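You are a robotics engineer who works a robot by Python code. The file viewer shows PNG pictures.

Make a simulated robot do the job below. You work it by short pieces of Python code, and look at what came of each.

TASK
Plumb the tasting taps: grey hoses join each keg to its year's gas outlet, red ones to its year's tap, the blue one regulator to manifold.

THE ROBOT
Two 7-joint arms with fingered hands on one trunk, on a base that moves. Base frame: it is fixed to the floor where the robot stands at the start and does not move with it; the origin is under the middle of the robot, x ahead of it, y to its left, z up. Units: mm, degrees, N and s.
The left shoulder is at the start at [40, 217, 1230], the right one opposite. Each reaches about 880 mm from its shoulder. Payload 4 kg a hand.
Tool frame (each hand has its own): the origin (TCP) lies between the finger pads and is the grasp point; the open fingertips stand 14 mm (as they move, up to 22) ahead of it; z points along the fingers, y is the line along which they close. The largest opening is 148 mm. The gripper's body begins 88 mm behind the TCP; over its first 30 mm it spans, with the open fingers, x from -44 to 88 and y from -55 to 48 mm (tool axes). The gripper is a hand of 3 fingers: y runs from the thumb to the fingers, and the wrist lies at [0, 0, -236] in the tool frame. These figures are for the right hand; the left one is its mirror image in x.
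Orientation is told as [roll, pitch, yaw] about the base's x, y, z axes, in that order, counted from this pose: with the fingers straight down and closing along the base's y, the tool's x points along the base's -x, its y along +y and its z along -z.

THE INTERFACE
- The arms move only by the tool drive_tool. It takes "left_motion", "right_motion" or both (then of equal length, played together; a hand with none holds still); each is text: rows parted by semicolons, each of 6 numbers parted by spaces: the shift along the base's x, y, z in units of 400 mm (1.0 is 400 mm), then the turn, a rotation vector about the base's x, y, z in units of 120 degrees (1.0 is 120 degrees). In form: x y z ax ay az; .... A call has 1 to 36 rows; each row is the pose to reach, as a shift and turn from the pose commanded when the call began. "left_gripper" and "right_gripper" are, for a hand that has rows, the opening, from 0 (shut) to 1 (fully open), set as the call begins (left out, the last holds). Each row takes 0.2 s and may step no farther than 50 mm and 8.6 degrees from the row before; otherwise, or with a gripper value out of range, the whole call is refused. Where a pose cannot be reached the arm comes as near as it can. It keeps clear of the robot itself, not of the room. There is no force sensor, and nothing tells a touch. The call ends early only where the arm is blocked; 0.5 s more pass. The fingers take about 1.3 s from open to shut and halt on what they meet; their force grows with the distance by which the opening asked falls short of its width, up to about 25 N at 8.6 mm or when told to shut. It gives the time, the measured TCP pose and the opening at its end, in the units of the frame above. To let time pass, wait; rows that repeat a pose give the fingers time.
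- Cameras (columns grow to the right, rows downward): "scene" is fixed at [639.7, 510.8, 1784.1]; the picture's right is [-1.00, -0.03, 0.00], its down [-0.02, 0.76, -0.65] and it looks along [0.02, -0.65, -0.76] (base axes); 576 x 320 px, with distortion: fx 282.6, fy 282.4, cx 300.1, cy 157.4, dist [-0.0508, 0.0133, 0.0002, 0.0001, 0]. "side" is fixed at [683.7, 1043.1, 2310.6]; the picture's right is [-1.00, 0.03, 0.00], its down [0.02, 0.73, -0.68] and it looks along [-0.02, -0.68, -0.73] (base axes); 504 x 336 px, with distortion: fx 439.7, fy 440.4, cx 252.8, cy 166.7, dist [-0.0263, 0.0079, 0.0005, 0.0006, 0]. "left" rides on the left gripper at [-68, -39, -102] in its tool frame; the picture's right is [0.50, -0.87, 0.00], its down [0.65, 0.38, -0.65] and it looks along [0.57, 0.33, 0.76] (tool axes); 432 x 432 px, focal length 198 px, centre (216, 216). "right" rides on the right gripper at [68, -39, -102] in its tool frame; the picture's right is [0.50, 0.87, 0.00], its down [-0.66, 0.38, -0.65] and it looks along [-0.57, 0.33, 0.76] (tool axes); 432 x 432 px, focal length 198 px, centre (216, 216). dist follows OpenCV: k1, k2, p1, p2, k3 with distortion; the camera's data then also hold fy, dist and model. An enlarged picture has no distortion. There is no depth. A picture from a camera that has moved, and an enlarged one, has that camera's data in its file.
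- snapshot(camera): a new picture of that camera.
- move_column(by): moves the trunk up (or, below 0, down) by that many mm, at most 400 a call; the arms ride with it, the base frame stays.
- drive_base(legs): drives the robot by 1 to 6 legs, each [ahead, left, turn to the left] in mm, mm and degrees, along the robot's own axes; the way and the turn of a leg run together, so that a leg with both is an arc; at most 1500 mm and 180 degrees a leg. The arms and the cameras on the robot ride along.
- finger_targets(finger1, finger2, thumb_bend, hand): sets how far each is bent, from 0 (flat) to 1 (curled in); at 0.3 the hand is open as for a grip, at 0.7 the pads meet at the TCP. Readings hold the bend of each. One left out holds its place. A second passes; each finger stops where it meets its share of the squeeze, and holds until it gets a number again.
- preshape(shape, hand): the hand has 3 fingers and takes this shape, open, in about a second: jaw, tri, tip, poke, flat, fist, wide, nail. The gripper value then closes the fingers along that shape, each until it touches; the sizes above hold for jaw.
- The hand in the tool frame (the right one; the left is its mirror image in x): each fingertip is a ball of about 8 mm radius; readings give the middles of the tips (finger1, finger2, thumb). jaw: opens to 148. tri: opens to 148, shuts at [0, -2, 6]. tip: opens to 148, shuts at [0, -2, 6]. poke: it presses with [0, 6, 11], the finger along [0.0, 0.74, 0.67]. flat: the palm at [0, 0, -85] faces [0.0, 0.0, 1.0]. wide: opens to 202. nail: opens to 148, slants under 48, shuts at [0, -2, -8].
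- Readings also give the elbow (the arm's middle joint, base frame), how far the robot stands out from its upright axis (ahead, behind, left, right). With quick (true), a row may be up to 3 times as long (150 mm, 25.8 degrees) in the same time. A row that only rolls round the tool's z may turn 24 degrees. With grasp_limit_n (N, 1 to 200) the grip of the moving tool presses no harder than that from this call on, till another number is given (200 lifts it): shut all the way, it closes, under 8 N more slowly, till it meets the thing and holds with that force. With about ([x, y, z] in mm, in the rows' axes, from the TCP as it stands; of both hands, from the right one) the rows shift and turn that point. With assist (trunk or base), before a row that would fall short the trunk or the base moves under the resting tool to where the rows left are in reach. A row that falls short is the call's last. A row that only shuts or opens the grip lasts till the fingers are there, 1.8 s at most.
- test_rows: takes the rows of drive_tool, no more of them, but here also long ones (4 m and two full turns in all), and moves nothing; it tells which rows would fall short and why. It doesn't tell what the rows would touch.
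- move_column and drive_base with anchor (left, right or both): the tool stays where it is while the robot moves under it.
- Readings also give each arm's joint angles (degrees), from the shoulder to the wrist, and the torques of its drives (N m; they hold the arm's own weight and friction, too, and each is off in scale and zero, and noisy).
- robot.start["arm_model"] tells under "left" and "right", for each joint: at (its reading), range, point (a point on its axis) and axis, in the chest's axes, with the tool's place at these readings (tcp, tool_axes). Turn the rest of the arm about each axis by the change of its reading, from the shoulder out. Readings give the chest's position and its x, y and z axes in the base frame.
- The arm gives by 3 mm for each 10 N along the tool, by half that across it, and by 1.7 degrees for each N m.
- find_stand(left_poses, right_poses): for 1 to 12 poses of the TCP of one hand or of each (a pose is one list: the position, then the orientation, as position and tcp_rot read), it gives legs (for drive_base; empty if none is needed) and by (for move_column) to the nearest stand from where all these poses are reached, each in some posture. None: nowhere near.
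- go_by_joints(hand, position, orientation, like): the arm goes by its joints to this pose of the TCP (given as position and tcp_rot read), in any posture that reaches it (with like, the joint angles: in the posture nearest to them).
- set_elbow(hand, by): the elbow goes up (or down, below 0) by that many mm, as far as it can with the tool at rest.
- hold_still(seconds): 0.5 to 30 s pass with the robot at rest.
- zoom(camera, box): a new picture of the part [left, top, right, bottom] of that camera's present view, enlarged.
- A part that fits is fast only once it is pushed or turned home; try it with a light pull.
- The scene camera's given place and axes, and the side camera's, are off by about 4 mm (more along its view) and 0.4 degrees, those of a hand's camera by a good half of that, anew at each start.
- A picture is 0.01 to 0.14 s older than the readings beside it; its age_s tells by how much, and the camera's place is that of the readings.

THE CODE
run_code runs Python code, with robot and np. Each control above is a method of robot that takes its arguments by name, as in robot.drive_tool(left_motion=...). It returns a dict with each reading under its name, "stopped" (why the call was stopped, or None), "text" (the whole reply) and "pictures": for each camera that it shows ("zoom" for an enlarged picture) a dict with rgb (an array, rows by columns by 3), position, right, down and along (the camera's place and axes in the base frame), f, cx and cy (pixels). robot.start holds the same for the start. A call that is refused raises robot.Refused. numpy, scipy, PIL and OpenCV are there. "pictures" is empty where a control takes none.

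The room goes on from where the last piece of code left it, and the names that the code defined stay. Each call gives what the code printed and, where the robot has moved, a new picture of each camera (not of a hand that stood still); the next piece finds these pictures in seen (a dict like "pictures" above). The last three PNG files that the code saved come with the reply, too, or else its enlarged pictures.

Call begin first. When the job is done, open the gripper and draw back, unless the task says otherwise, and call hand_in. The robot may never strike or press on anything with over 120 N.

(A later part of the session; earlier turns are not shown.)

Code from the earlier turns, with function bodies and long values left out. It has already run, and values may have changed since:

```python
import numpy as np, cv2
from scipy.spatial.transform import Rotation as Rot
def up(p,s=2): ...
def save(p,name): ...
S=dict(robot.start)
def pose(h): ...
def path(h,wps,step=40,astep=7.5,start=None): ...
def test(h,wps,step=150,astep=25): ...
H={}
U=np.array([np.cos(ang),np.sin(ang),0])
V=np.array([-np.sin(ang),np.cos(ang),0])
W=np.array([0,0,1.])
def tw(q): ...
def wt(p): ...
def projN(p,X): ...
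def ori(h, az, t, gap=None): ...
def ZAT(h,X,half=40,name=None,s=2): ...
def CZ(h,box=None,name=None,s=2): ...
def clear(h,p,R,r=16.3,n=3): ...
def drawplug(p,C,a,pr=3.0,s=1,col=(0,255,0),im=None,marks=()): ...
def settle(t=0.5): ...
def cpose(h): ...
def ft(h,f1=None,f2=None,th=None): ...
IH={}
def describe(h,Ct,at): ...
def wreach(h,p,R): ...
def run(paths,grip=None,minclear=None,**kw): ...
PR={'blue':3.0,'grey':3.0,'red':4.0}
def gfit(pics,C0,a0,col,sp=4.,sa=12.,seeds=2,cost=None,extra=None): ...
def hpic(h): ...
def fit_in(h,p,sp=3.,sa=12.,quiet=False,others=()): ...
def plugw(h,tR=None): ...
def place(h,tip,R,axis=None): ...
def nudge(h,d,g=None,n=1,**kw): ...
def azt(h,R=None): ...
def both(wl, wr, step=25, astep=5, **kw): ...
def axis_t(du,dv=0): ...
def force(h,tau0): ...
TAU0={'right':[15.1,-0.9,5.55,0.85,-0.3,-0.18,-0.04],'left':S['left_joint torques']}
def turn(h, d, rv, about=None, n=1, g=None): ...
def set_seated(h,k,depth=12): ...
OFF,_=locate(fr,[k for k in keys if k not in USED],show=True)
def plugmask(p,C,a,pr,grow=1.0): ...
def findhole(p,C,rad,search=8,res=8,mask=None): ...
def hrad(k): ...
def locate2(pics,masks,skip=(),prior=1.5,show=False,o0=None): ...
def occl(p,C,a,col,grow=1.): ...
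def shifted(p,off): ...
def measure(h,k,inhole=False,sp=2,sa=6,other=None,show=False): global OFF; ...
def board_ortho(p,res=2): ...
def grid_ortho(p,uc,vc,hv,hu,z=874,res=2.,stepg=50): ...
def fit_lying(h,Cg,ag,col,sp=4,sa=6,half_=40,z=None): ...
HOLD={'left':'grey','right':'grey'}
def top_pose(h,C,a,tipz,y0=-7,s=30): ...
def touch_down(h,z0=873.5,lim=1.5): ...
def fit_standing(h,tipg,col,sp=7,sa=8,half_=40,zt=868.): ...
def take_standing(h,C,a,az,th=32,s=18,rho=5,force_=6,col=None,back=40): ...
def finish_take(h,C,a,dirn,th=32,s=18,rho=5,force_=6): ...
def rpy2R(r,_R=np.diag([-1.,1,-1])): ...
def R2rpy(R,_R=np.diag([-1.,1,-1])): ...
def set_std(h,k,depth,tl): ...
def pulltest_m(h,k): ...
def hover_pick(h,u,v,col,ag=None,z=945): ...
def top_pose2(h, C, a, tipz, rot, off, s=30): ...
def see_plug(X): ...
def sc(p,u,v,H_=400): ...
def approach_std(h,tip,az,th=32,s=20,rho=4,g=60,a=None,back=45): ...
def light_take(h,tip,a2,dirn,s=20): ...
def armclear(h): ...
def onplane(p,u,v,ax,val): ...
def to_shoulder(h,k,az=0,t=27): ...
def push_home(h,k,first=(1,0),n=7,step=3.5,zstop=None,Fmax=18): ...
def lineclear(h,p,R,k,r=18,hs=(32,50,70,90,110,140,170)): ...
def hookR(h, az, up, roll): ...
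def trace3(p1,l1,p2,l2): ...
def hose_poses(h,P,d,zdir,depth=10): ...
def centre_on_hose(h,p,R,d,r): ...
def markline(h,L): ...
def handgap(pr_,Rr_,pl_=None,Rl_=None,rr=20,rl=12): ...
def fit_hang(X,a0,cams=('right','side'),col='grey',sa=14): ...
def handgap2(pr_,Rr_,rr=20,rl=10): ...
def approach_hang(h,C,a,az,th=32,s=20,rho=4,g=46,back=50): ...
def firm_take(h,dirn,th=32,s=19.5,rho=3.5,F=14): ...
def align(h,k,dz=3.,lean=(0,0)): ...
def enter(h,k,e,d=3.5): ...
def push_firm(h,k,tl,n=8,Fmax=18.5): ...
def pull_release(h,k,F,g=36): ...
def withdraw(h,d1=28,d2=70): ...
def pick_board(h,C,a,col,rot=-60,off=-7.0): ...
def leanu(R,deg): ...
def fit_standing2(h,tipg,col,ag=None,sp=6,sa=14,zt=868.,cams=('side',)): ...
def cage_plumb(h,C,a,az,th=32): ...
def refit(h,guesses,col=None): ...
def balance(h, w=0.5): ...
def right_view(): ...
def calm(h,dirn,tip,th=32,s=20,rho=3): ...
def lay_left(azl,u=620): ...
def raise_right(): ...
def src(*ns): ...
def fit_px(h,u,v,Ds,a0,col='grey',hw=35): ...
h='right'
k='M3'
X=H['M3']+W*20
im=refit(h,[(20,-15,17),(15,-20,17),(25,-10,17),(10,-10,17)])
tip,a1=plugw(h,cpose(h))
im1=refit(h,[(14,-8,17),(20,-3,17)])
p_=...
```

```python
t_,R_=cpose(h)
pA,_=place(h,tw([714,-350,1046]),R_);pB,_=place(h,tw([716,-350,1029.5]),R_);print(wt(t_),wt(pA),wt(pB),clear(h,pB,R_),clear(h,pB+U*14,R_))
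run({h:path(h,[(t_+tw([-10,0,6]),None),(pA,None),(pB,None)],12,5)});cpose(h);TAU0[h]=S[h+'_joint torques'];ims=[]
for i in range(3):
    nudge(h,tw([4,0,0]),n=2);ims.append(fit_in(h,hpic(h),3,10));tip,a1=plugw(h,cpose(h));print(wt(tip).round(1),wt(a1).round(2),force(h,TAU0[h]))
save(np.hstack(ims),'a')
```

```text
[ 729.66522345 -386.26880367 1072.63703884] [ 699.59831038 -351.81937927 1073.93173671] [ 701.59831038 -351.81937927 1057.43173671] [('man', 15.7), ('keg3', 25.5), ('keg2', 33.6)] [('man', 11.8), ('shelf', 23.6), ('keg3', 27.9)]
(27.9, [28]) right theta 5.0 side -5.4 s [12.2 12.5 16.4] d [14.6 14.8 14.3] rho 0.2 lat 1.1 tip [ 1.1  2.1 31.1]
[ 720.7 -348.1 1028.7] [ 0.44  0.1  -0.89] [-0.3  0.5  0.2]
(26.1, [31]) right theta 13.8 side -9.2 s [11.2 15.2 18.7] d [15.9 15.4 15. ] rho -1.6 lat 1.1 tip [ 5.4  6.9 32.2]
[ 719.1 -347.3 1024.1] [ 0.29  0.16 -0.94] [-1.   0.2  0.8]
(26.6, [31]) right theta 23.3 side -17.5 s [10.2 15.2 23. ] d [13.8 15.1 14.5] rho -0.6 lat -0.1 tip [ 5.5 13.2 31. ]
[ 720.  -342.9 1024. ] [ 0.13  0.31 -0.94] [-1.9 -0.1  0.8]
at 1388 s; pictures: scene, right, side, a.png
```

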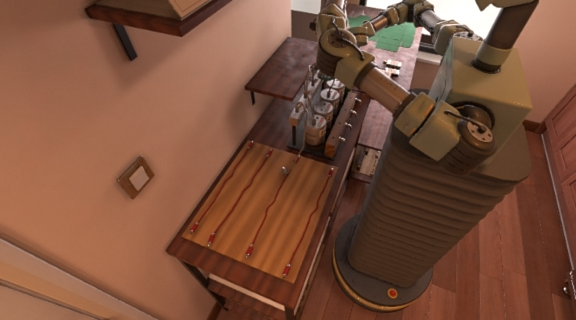

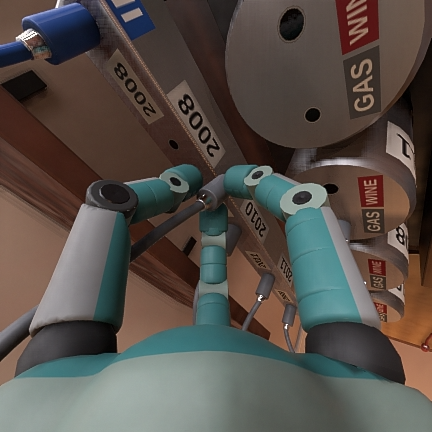

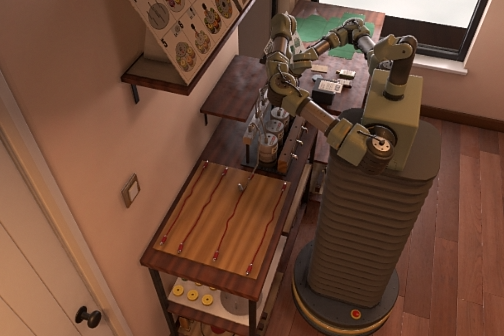

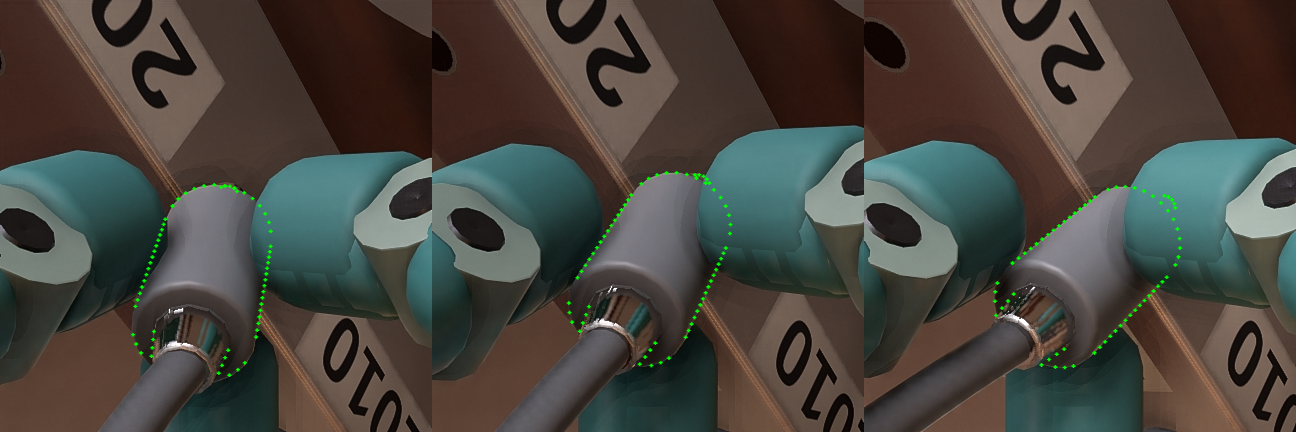

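```python
nudge(h,tw([-6,0,0]),n=2);im=fit_in(h,hpic(h),3,8);print(S['right_fingertips'])
for az_ in (-20,-10,0,10,20):
    p_,R_=place(h,H[k]+OFF-W*7,ori(h,az_,25),axis_t(0));print(az_,wt(p_).round(1),tuple(map(float,azt(h,R_))),clear(h,p_,R_,r=15.5),handgap(p_,R_,rr=16,rl=16))
save(im,'a')
```

```text
(28.6, [27]) right theta 18.6 side -20.6 s [13.  17.1 25.8] d [14.9 13.  15.1] rho 1.3 lat 0.2 tip [ 1.6 13.4 33.8]
[[12.4, 8.1, 7.3], [-12.0, 6.5, 5.8], [0.0, -17.2, 7.0]]
-20 [ 738.8 -382.1 1064.9] (-12.1, 17.4, -21.6) [('shelf', -14.9), ('man', 11.5), ('keg3', 41.8)] -6
-10 [ 738.3 -382.5 1064.9] (-2.1, 17.4, -21.6) [('shelf', -11.8), ('man', 11.5), ('keg3', 41.6)] -10
0 [ 737.9 -383.  1064.9] (7.9, 17.4, -21.6) [('shelf', -3.3), ('man', 11.5), ('keg3', 41.7)] -5
10 [ 737.6 -383.6 1064.9] (17.9, 17.4, -21.6) [('shelf', -6.2), ('man', 11.5), ('keg3', 42.0)] 8
20 [ 737.4 -384.2 1064.9] (27.9, 17.4, -21.6) [('shelf', -8.7), ('man', 11.5), ('keg3', 42.6)] 24
at 1389 s; pictures: scene, right, side, a.png
```

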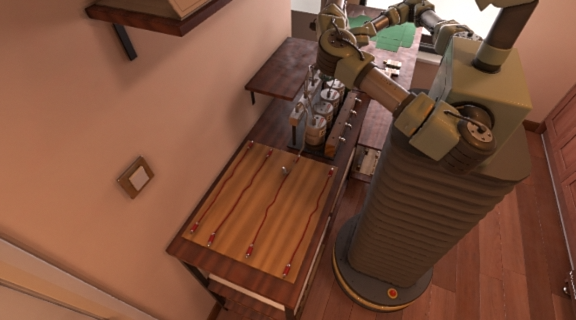

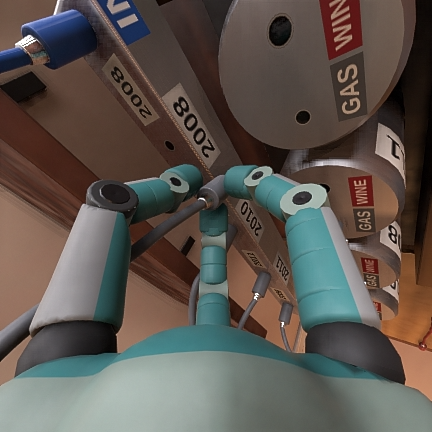

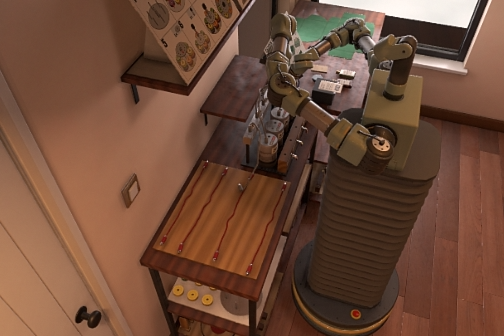

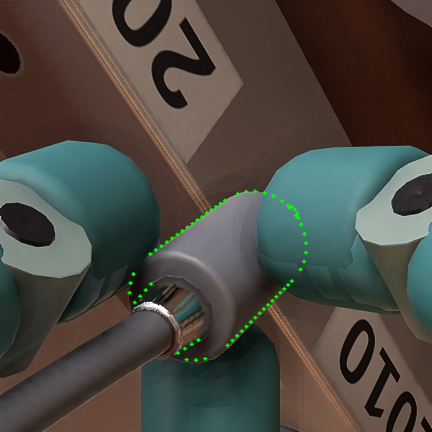

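```python
t_,R_=cpose(h);Rh=Rot.from_rotvec(-np.radians(12)*U).as_matrix()@ori(h,2,25);print(tuple(map(float,azt(h,Rh))),wt(Rh@IH[h][1]).round(2))
p_,_=place(h,H[k]+W*9,Rh);print(wt(p_),clear(h,p_,Rh,r=16),clear(h,p_-W*13+tw([3,4,0]),Rh,r=16),handgap(p_,Rh,tw([665,-200,1280]),pose('left')[1],16,16))
both([(tw([665,-215,1280]),None),(tw([665,-200,1280]),None),(tw([665,-200,1280]),None)],[(t_+tw([-2,0,24]),None),(p_+tw([-14,0,6]),Rh),(p_,Rh)],step=12,astep=4)
TAU0[h]=S[h+'_joint torques'];e,tl,im=measure(h,k,sp=3,sa=10);save(np.hstack([im,ZAT('left',X,18,None,s=1)['rgb']]),'a')
```

```text
(7.5, 24.0, -13.1) [ 0.09  0.15 -0.98]
[ 734.58723311 -389.05522537 1079.7494786 ] [('shelf', 1.6), ('man', 24.4), ('keg3', 52.8)] [('shelf', -1.9), ('man', 11.4), ('keg3', 41.4)] 60
t 1392 (30.1, [33]) tip-hole [-3.7 -2.   5.3] tilt [9.1 0.9] off [0.1 1.3 0.9] 3 False tcp [ 733.3 -388.9 1078.7] F [0. 0. 0.]
right theta 15.2 side -12.4 s [17.1 20.8 26. ] d [15.1 15.5 16.3] rho -3.6 lat -2.6 tip [ 5.4 13.9 35.5]
at 1392 s; pictures: scene, right, left, side, a.png
```

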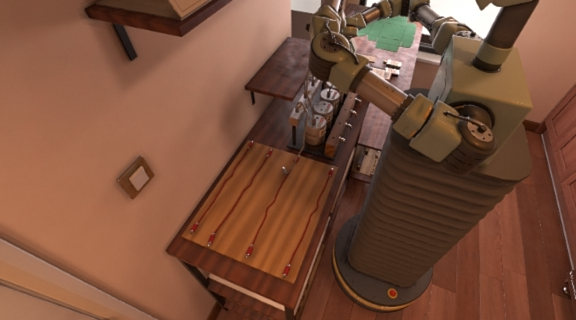

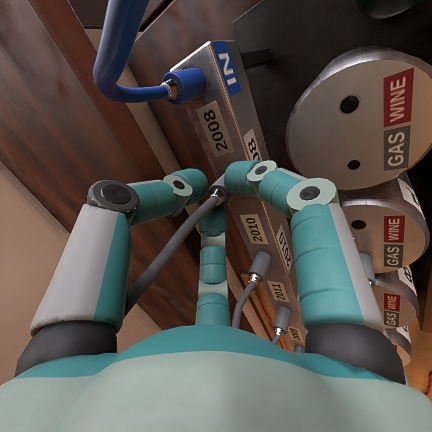

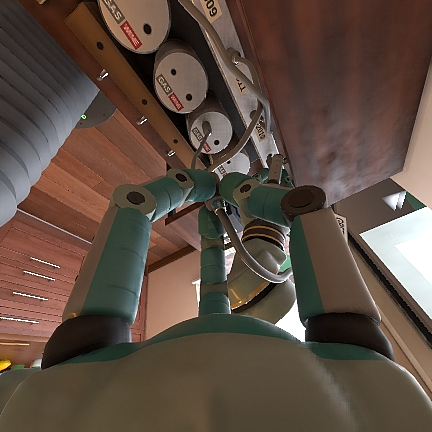

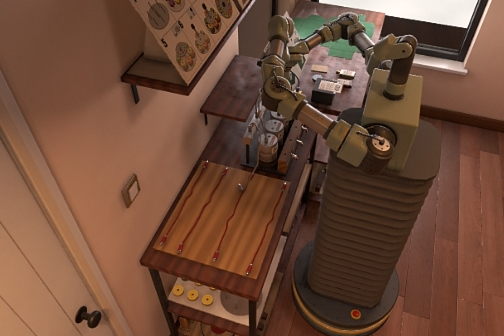

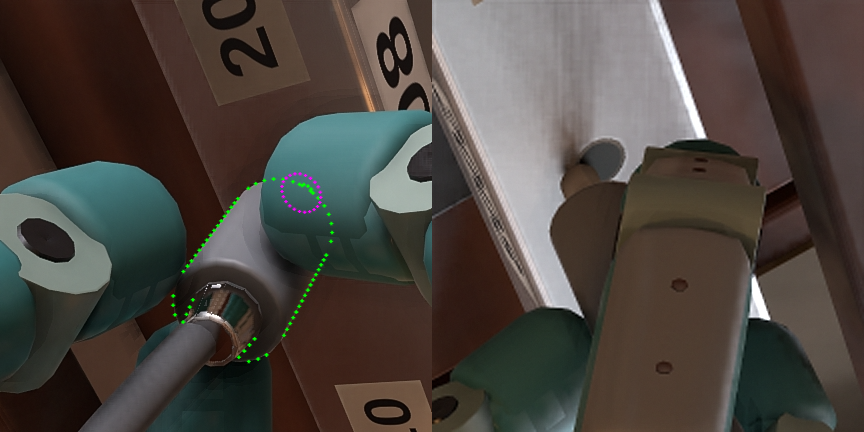

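```python
print(S['right_fingertips'],S['right_bend'])
nudge(h,tw([3.6,1.8,-3]),n=2);e,tl,im1=measure(h,k,sp=2,sa=8);l1=ZAT('left',X,18,None,s=1)['rgb']
nudge(h,tw([-e[0]*0.7,-e[1]*0.7,-e[2]-3.5]),n=2);e,tl,im2=measure(h,k,True,sp=2,sa=8);l2=ZAT('left',X,18,None,s=1)['rgb']
save(np.vstack([np.hstack([im1,l1]),np.hstack([im2,l2])]),'a')
```

```text
[[16.9, 5.9, 5.8], [-13.6, 6.1, 5.6], [0.7, -13.5, 4.9]] [0.64, 0.66, 0.66]
t 1393 (26.0, [30]) tip-hole [ 2.3  5.5 -0.3] tilt [11.3  9.3] off [-0.2  0.2 -0.4] 3 False tcp [ 736.7 -386.2 1076.7] F [-0.3  0.6  2.1]
right theta 12.3 side -20.5 s [21.9 24.1 31.6] d [13.2 14.3 17.4] rho -3.0 lat -2.2 tip [ 1.5 18.  38.9]
t 1394 (16.7, [14]) tip-hole [ 0.4  0.5 -3.2] tilt [7.9 9.3] off [ 0.3 -0.4  0.8] 3 False tcp [ 735.3 -390.7 1074.9] F [0.2 0.8 3.1]
right theta 16.1 side -20.9 s [21.7 25.5 33.1] d [14.6 14.  15.5] rho -1.5 lat -1.1 tip [ 2.5 18.2 39.8]
at 1394 s; pictures: scene, right, side, a.png
```

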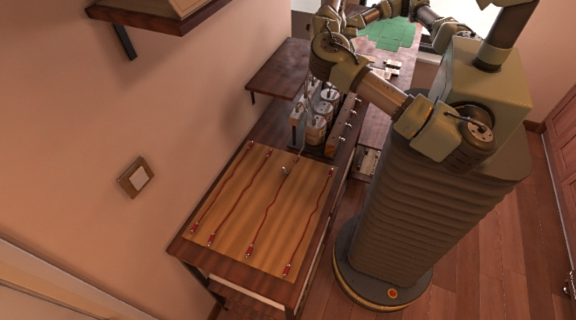

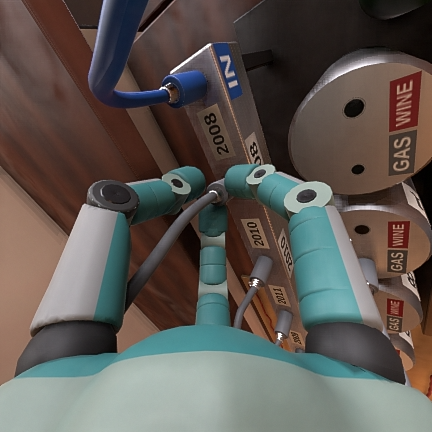

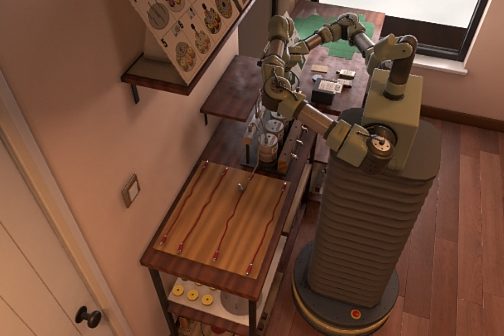

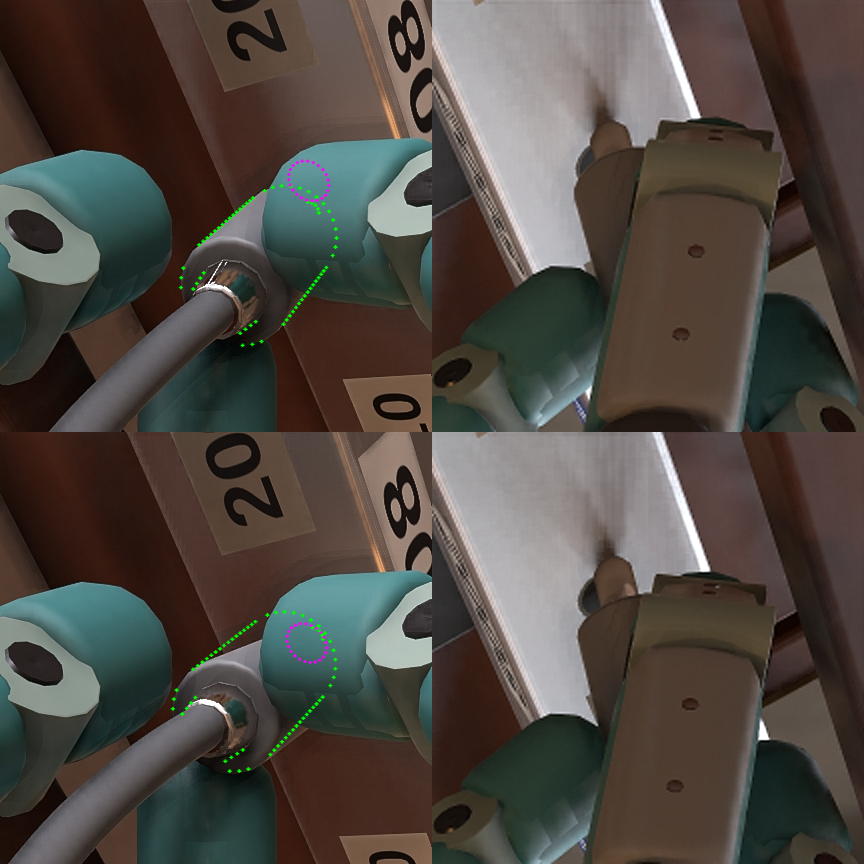

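```python
def two_fit(h,o,k,guess,sp=3,sa=10,zt=None,hw=18):
    p=hpic(h);fr=CZ(h,[40,0,392,352],None,s=1);t,R=p['tcp'];col=HOLD[h];C0,a0=guess
    o1,ks=locate2([p,fr],[occl(p,C0,a0,col,1.5),occl(fr,C0,a0,col,1.5)],skip=[k])
    p2=ZAT(o,C0-4*a0,hw,None,s=1);fr2=CZ(o,[40,0,392,352],None,s=1)
    o2,ks2=locate2([fr2],[occl(fr2,C0,a0,col,2)],skip=[k]);print('off',wt(o1).round(1),ks,wt(o2).round(1),ks2)
    pics=[shifted(p,o1),shifted(p2,o2)];cost=extra=None
    if zt is not None:
        cost=lambda C,a:((C[:,2]+9*a[:,2]-3-zt)/.7)**2*.7;extra=lambda C,a:np.array([(C[2]+9*a[2]-3-zt)/.3])
    C,a,n=gfit(pics,C0,a0,col,sp,sa,cost=cost,extra=extra);aw=wt(a)
    print(n,'tip-hole',wt(C+12*a-H[k]).round(1),'tilt',np.degrees(np.arctan2(aw[:2],-aw[2])).round(1))
    IH[h]=(R.T@(C+o1-t),R.T@a);describe(h,*IH[h]);ims=[];ph=np.linspace(0,2*np.pi,24)[:-1]
    for q in pics:
        im=drawplug(q,C,a,PR[col])
        for u in projN(q,H[k]+hrad(k)*(np.cos(ph)[:,None]*U+np.sin(ph)[:,None]*V)):cv2.circle(im,(int(u[0]*8),int(u[1]*8)),8,(255,0,255),-1,cv2.LINE_AA,3)
        ims.append(im)
    return C,a,o1,np.hstack(ims)
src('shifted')
a1=axis_t(12,16);C_,a_,o1,im=two_fit(h,'left',k,(H[k]+tw([3,4,0])-12*a1,a1),zt=1035);save(im,'a')
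```

```text
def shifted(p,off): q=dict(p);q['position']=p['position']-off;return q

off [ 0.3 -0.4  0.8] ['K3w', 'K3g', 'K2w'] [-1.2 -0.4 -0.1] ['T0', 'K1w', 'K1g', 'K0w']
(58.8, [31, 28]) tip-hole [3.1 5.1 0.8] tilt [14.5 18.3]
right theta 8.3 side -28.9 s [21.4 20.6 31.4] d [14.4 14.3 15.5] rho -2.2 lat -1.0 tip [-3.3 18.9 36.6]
at 1394 s; pictures: a.png
```

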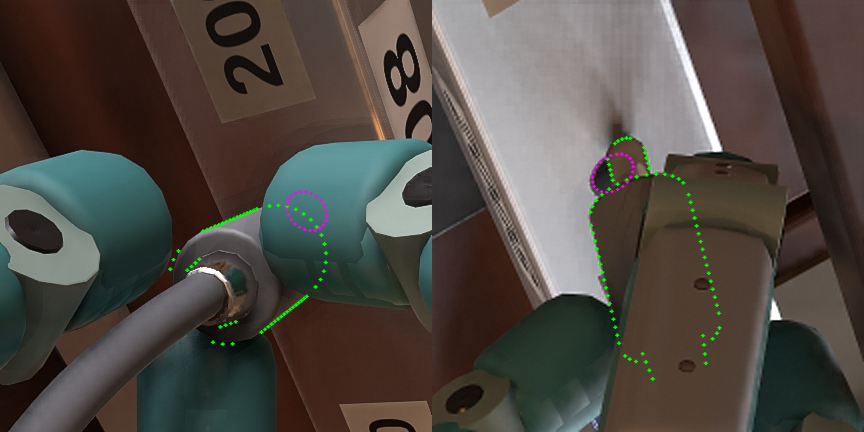

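```python
def refit2(h,o,k,zt=None,sp=3,sa=8):
    t,R=cpose(h);Ct,at=IH[h];C,a,o1,im=two_fit(h,o,k,(t+R@Ct,R@at),sp,sa,zt);print('tcp',wt(t-o1).round(1),'F',force(h,TAU0[h]),S[h+'_fingertips']);return C,a,im
nudge(h,tw([-2.8,-4.6,0.5]),n=3);C_,a_,im=refit2(h,'left',k);save(im,'a')
```

```text
off [-0.   1.2  0.5] ['K3w', 'K3g', 'K2w'] [-1.3 -0.4 -0.1] ['T0', 'K1w', 'K1g', 'K0w']
(58.8, [24, 31]) tip-hole [ 0.4  0.1 -0.8] tilt [13.9 18.1]
right theta 8.9 side -28.7 s [21.1 20.8 31.6] d [14.6 14.3 15. ] rho -1.9 lat -0.6 tip [-3.1 18.7 36.8]
tcp [ 732.6 -395.3 1073.5] F [ 1.6  1.5 -0.5] [[13.6, 9.7, 6.0], [-12.5, 6.0, 4.7], [0.2, -15.5, 6.1]]
at 1395 s; pictures: scene, right, side, a.png
```

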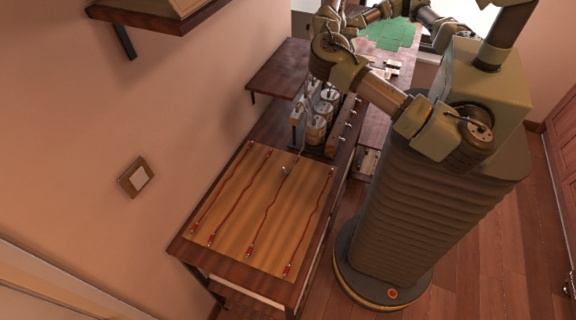

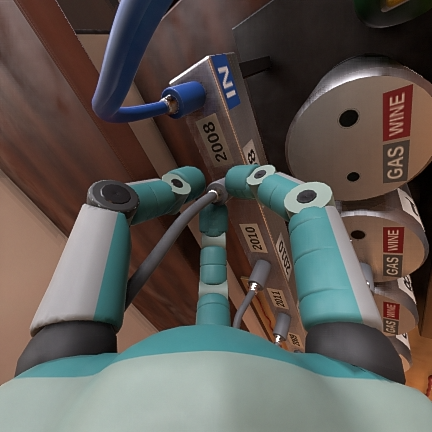

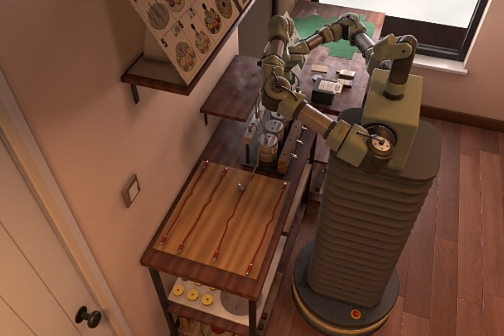

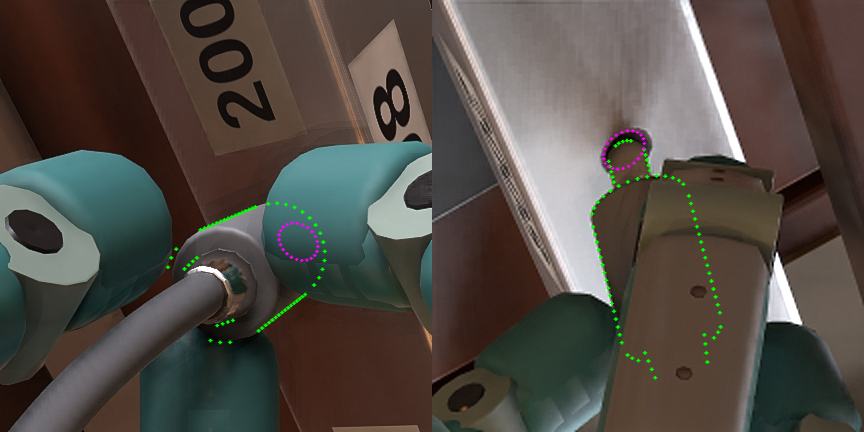

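```python
nudge(h,tw([0.3,0.5,-2.5]));C_,a_,im1=refit2(h,'left',k)
nudge(h,tw([2,3.2,-0.3]),n=2);C_,a_,im2=refit2(h,'left',k);save(np.vstack([im1,im2]),'a')
```

```text
off [0.5 0.  0.6] ['K3w', 'K3g', 'K2w'] [-1.3 -0.4  0. ] ['T0', 'K1w', 'K1g', 'K0w']
(58.2, [27, 31]) tip-hole [ 0.4  0.2 -1. ] tilt [14.1 17.6]
right theta 8.7 side -28.3 s [20.7 20.8 31. ] d [14.5 13.5 15. ] rho -2.0 lat -0.4 tip [-2.7 18.1 36.6]
tcp [ 732.6 -394.5 1072.9] F [-0.9  0.1  3.7] [[13.6, 9.7, 6.0], [-11.3, 5.9, 4.5], [0.2, -15.5, 6.1]]
off [ 0.7 -0.1  0.8] ['K3w', 'K3g', 'K2w'] [-1.3 -0.5 -0. ] ['T0', 'K1w', 'K1g', 'K0w']
(50.0, [24, 23]) tip-hole [ 0.4  0.3 -1.6] tilt [ 8.9 15.2]
right theta 14.6 side -26.6 s [18.3 20.3 30. ] d [14.6 14.2 13.4] rho -1.3 lat 1.0 tip [ 0.6 17.  35.8]
tcp [ 735.  -391.8 1072.1] F [-0.7 -0.   2.7] [[14.1, 8.3, 6.3], [-11.3, 5.9, 4.5], [0.2, -15.5, 6.1]]
at 1397 s; pictures: scene, right, side, a.png
```

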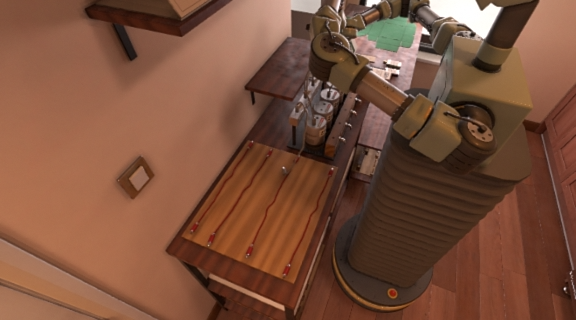

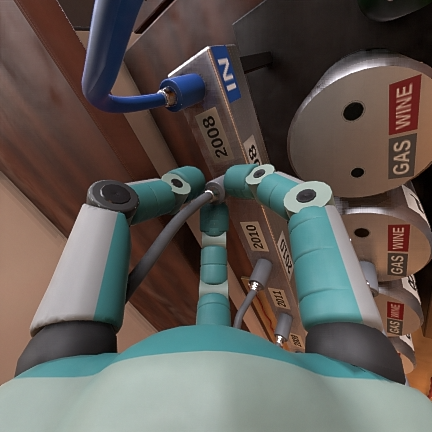

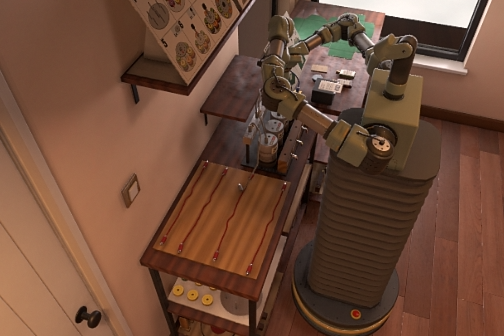

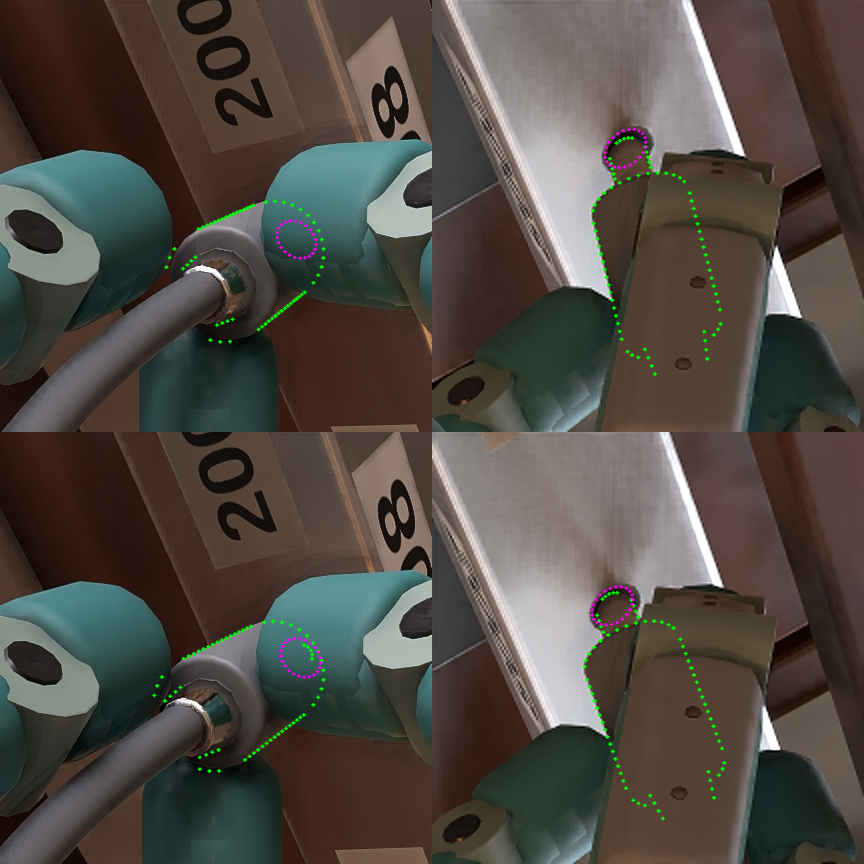

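```python
ims=[]
for i in range(2):
    t_,R_=cpose(h);turn(h,tw([1.3,3.2,-0.9]),2*U-1.5*V,about=t_+4*R_[:,2],n=2);C_,a_,im=refit2(h,'left',k);ims.append(im);print(azt(h),clear(h,*cpose(h),r=16,n=1))
    if np.linalg.norm(wt(C_+12*a_-H[k])[:2])>2:break
save(np.vstack(ims),'a')
```

```text
off [ 0.7  1.3 -0.1] ['K3w', 'K3g', 'K2w'] [-1.4 -0.4  0. ] ['T0', 'K1w', 'K1g', 'K0w']
(45.4, [30, 19]) tip-hole [ 0.1  0.1 -2.3] tilt [7.3 3.3]
right theta 18.5 side -13.3 s [13.7 17.7 24.1] d [14.6 15.9 16.6] rho -1.3 lat -2.9 tip [ 4.3 13.8 34. ]
tcp [ 735.8 -388.8 1069.3] F [-0.6  0.3  0.9] [[13.9, 8.7, 6.5], [-15.9, 4.7, 8.6], [0.1, -14.4, 6.4]]
(np.float64(6.6), np.float64(25.6), np.float64(-11.4)) [('shelf', -0.2)]
off [ 0.4  0.8 -0.1] ['K3w', 'K3g', 'K2w'] [-1.3 -0.4 -0.1] ['T0', 'K1w', 'K1g', 'K0w']
(51.4, [32, 16]) tip-hole [ 0.4 -0.2 -2.3] tilt [ 5.7 -8.2]
right theta 22.4 side 0.0 s [ 9.1 22.  21.9] d [15.  16.3 14.4] rho -1.9 lat -4.9 tip [ 8.9 10.8 33.3]
tcp [ 737.7 -385.3 1068.8] F [ 0.6  0.3 -0.7] [[15.4, 10.4, 8.3], [-17.5, 3.4, 7.5], [0.2, -9.7, 4.0]]
(np.float64(5.7), np.float64(27.5), np.float64(-9.3)) [('shelf', -1.2)]
at 1400 s; pictures: scene, right, side, a.png
```

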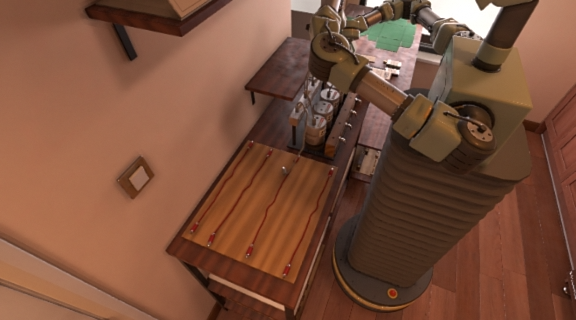

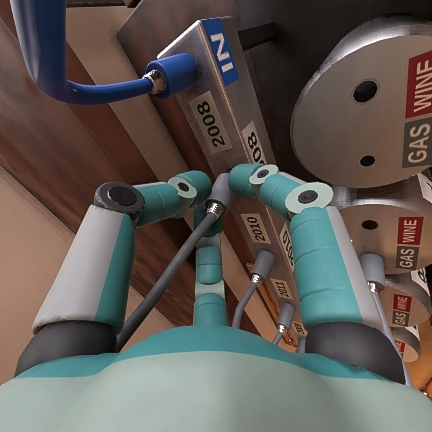

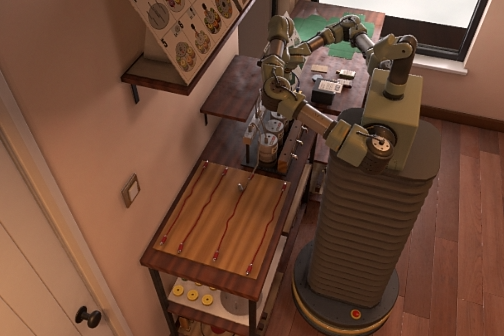

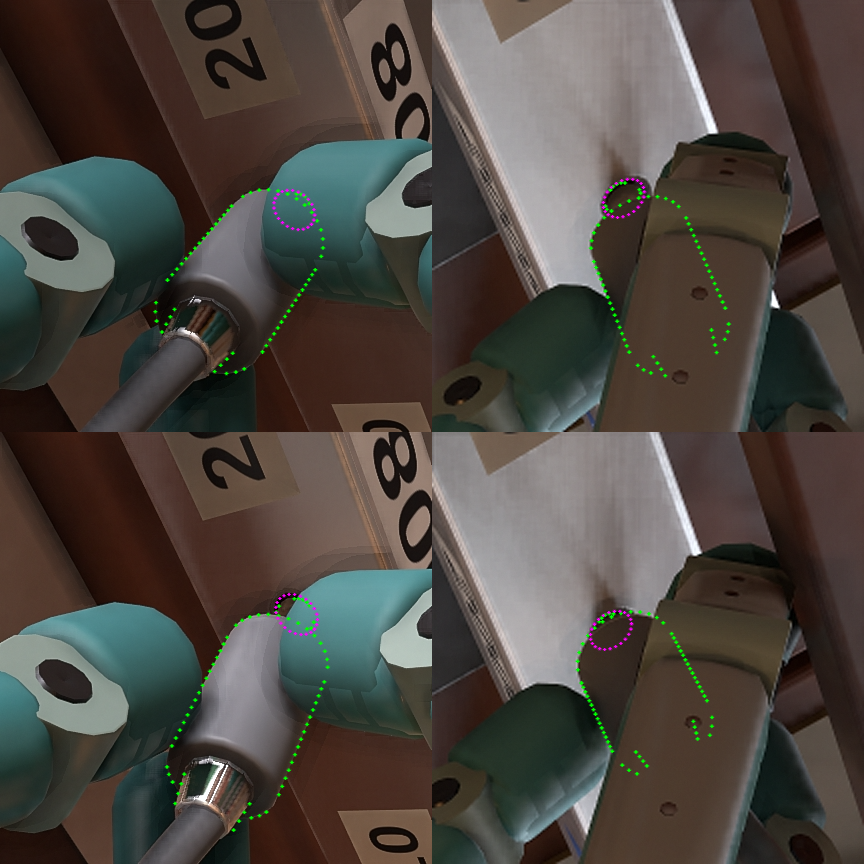

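```python
t_,R_=cpose(h);turn(h,tw([0.3,-3.8,-1.5]),4*U-1.0*V-3*W,about=t_+4*R_[:,2],n=3);C_,a_,im=refit2(h,'left',k);print(azt(h),clear(h,*cpose(h),r=16,n=1),S['right_bend']);save(im,'a')
```

```text
off [-0.1  0.1 -0.4] ['K3w', 'K3g', 'K2w'] [-1.3 -0.4 -0.1] ['T0', 'K1w', 'K1g', 'K0w']
(38.4, [35, 5]) tip-hole [-0.1 -0.1 -1.7] tilt [ 6.4 10.2]
right theta 22.7 side -14.8 s [ 8.8 18.7 24.3] d [13.2 15.9 15.9] rho -2.8 lat 0.4 tip [ 8.1 12.5 31.1]
tcp [ 737.6 -389.6 1067.4] F [-0.3  0.2  0.1] [[13.4, 11.6, 7.1], [-13.5, 2.1, 6.2], [-0.3, -16.6, 5.5]]
(np.float64(0.7), np.float64(28.8), np.float64(-5.1)) [('shelf', -0.7)] [0.64, 0.67, 0.66]
at 1404 s; pictures: scene, right, side, a.png
```

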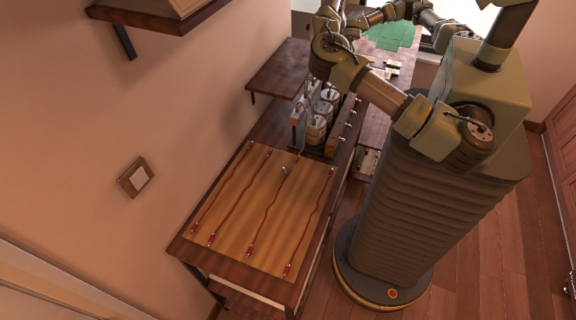

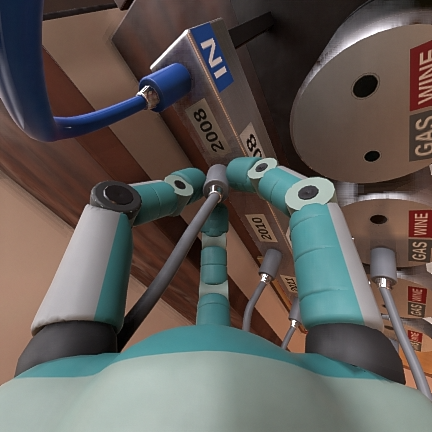

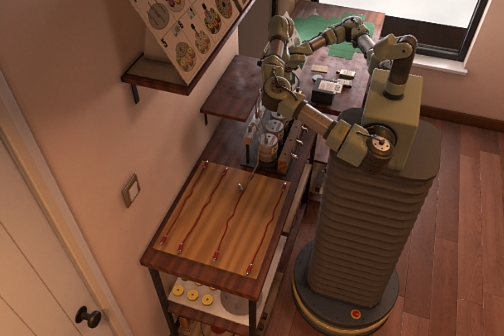

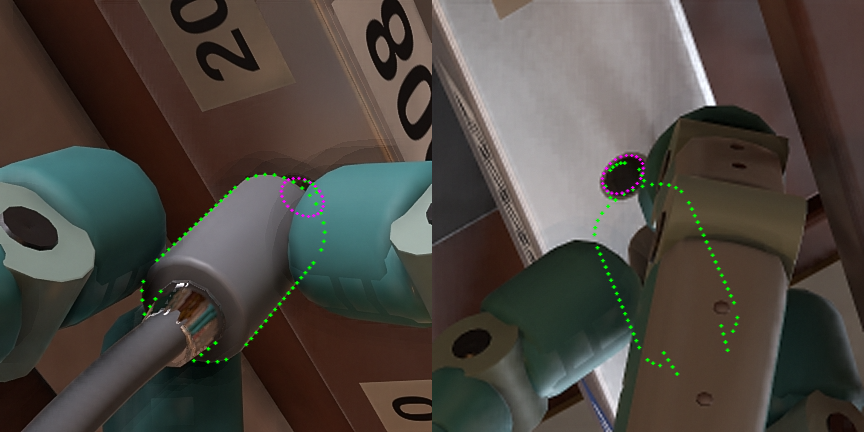

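```python
im1=refit(h,[(5,-15,17),(15,-15,17),(0,-25,15),(10,0,15)]);tip,a1=plugw(h,cpose(h));print(wt(tip-H[k]).round(1),wt(a1).round(2),S['right_fingertips'],S['right_bend'])
save(np.hstack([im1,ZAT('left',X,22,None,s=1)['rgb']]),'a')
```

```text
(37.0, [34]) right theta -18.2 side -25.7 s [19.2  9.9 20.9] d [16.3 12.7 17.1] rho -1.3 lat -0.2 tip [-12.3   7.7  30.8]
[17.8  6.2  7.2] [ 0.67  0.36 -0.65] [[13.4, 11.6, 7.1], [-13.5, 2.1, 6.2], [-0.3, -16.6, 5.5]] [0.64, 0.67, 0.66]
at 1409 s; pictures: a.png
```

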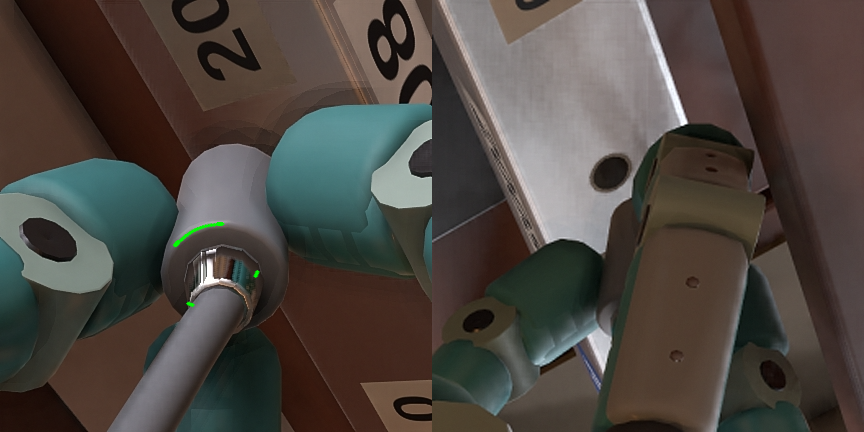

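```python
for gs in [(5,0,13),(8,-4,15),(2,3,13)]:
    im1=refit(h,[gs]);tip,a1=plugw(h,cpose(h));print(wt(tip-H[k]).round(1),wt(a1).round(2))
    save(im1,'abc'[[(5,0,13),(8,-4,15),(2,3,13)].index(gs)])
```

```text
(10.4, [12]) right theta 11.2 side -9.7 s [ 5.7 11.  15.2] d [22.6 10.4 13.6] rho 5.6 lat 0.5 tip [-2.7  2.5 29. ]
[11.5 -3.1  6.8] [ 0.3   0.09 -0.95]
(6.0, [11]) right theta 12.6 side -21.1 s [ 4.3  9.  17.4] d [21.7  7.6 16.3] rho 5.0 lat -3.3 tip [-6.1  9.4 25.9]
[9.8 4.9 8.6] [ 0.27  0.28 -0.92]
(8.6, [19]) right theta -15.2 side 4.6 s [19.2 13.1 12.5] d [19.9 15.9 11.9] rho 1.4 lat 4.5 tip [-4.  -9.9 31.7]
[ 18.9 -13.2   8.8] [ 0.69 -0.16 -0.71]
at 1413 s; pictures: a.png, b.png, c.png
```

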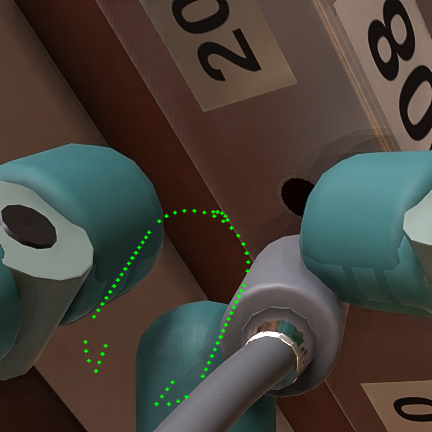

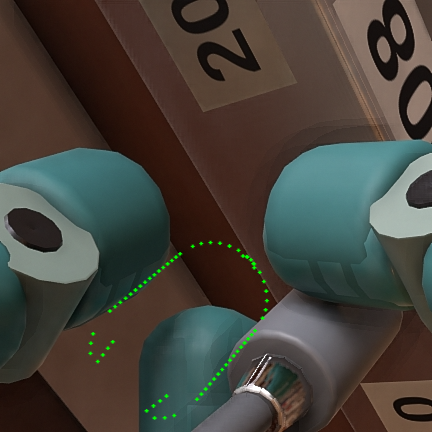

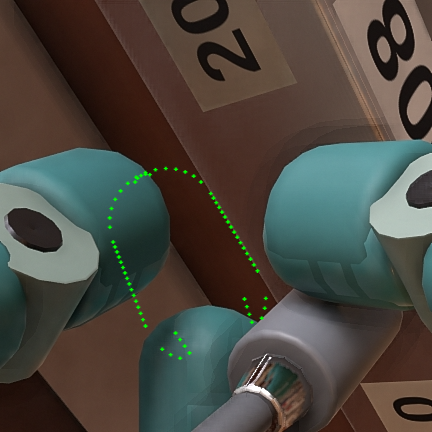

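```python
settle(1);print(S['right_fingertips'],S['right_bend'])
save(up(CZ('right',[110,110,330,330],None,s=1)),'a');save(up(ZAT('left',X,40,None,s=1)),'b')
pd_=ZAT('side',X+W*60,36,None,s=1);ps_=ZAT('scene',X+W*60,36,None,s=1);save(np.hstack([cv2.resize(p['rgb'],(p['rgb'].shape[1]*500//p['rgb'].shape[0],500)) for p in (pd_,ps_)]),'c')
```

```text
[[14.7, 8.3, 5.9], [-11.6, 6.0, 5.6], [-0.4, -14.8, 5.6]] [0.66, 0.67, 0.66]
at 1414 s; pictures: scene, side, a.png, b.png, c.png
```

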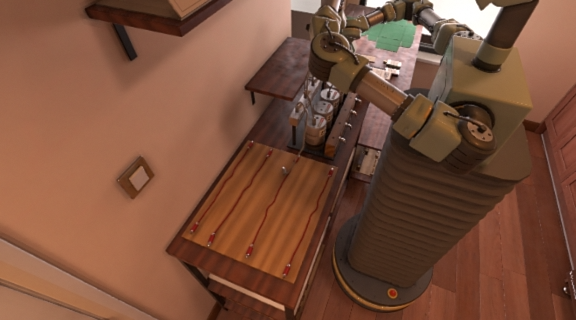

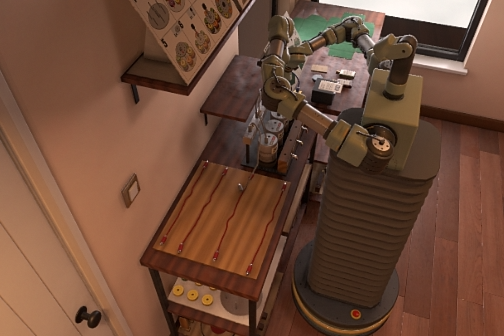

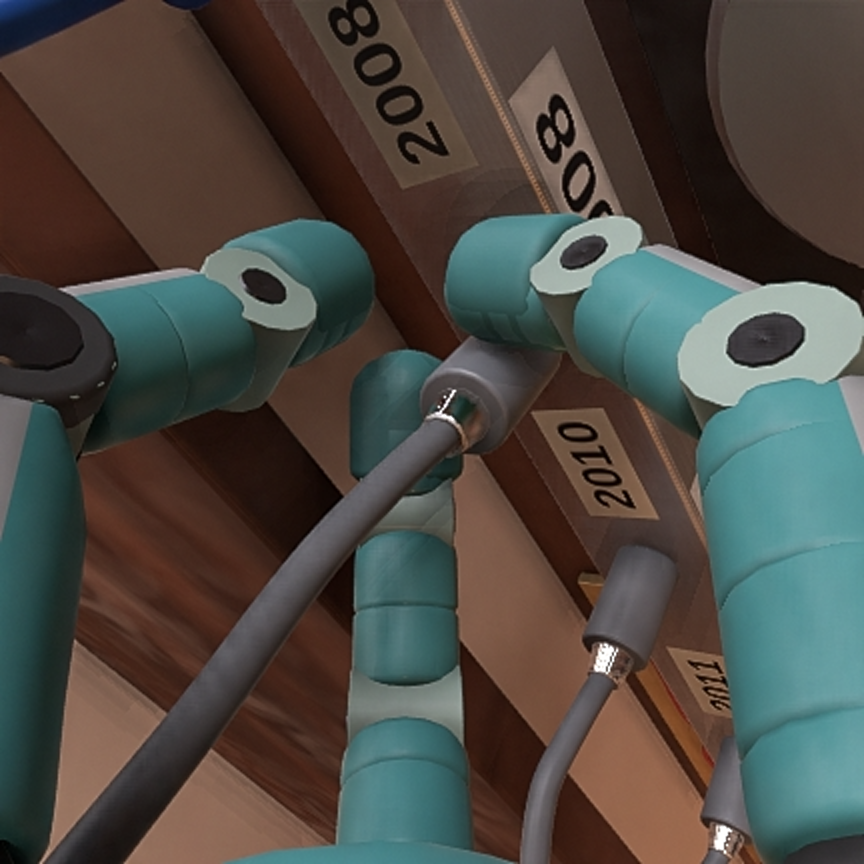

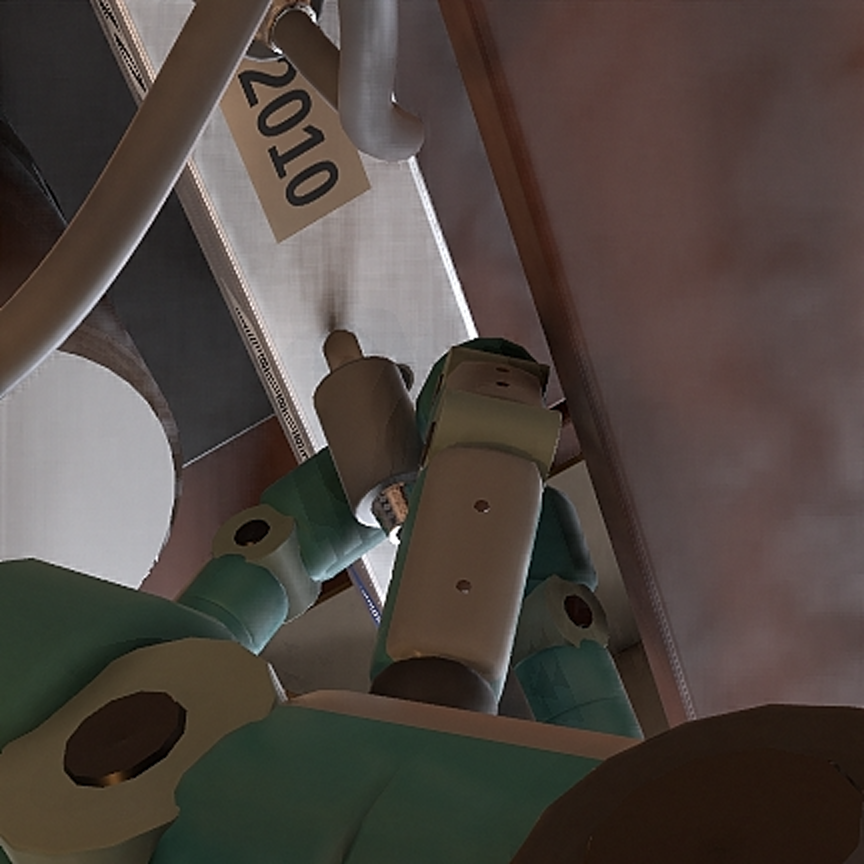

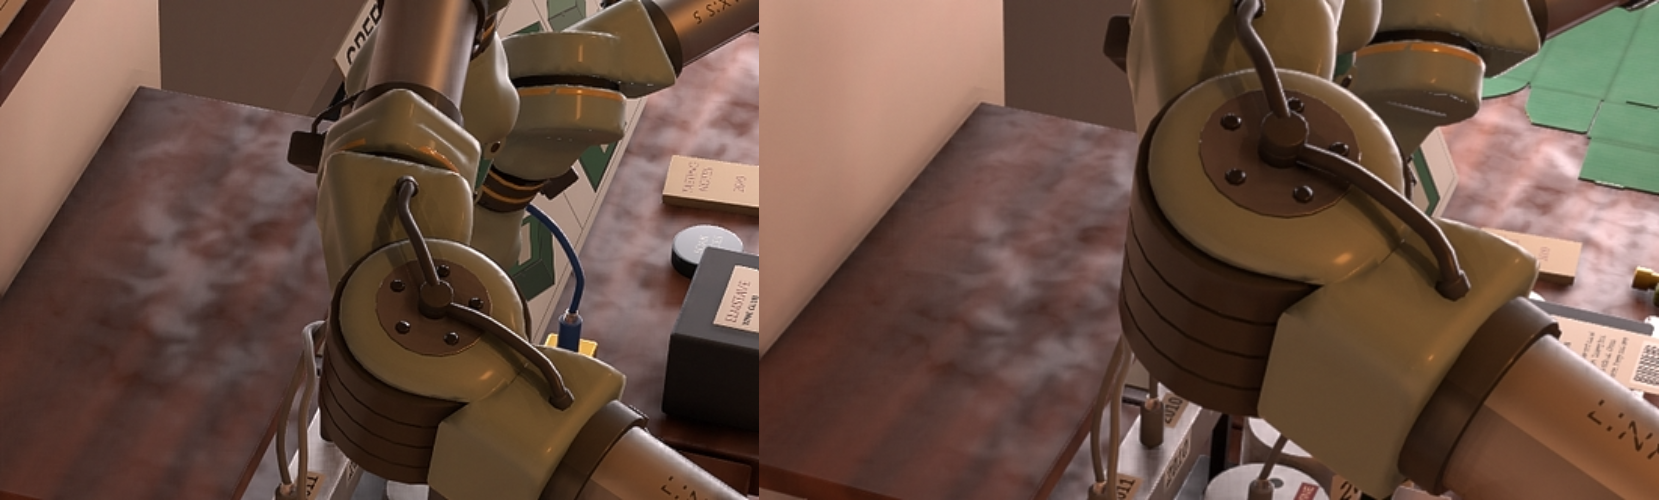

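```python
Rl=ori('left',-68,20)
wps=[(tw([665,-225,1325]),Rl),(tw([665,-250,1362]),Rl)]
for p,R in wps:print(wreach('left',p,R),clear('left',p,R,n=1),handgap(*pose('right'),p,R,16,16))
print(test('left',wps))
run({'left':path('left',wps,12,4)});settle(1)
def look3(X,hw=40):
    save(np.hstack([CZ('right',[110,110,330,330],None,s=1)['rgb'],ZAT('left',X,hw,None,s=1)['rgb']]),'a')
look3(X)
```

```text
568.6863335397824 [('upshelf', 72.2)] 85
598.2307505119923 [('upshelf', 72.2)] 84
every row is in reach
left fingertips at the last pose, as now bent (base frame): [[541.0, -453.0, 1355.0], [523.0, -469.0, 1359.0], [548.0, -468.0, 1360.0]]
at 1418 s; pictures: scene, left, side, a.png
```

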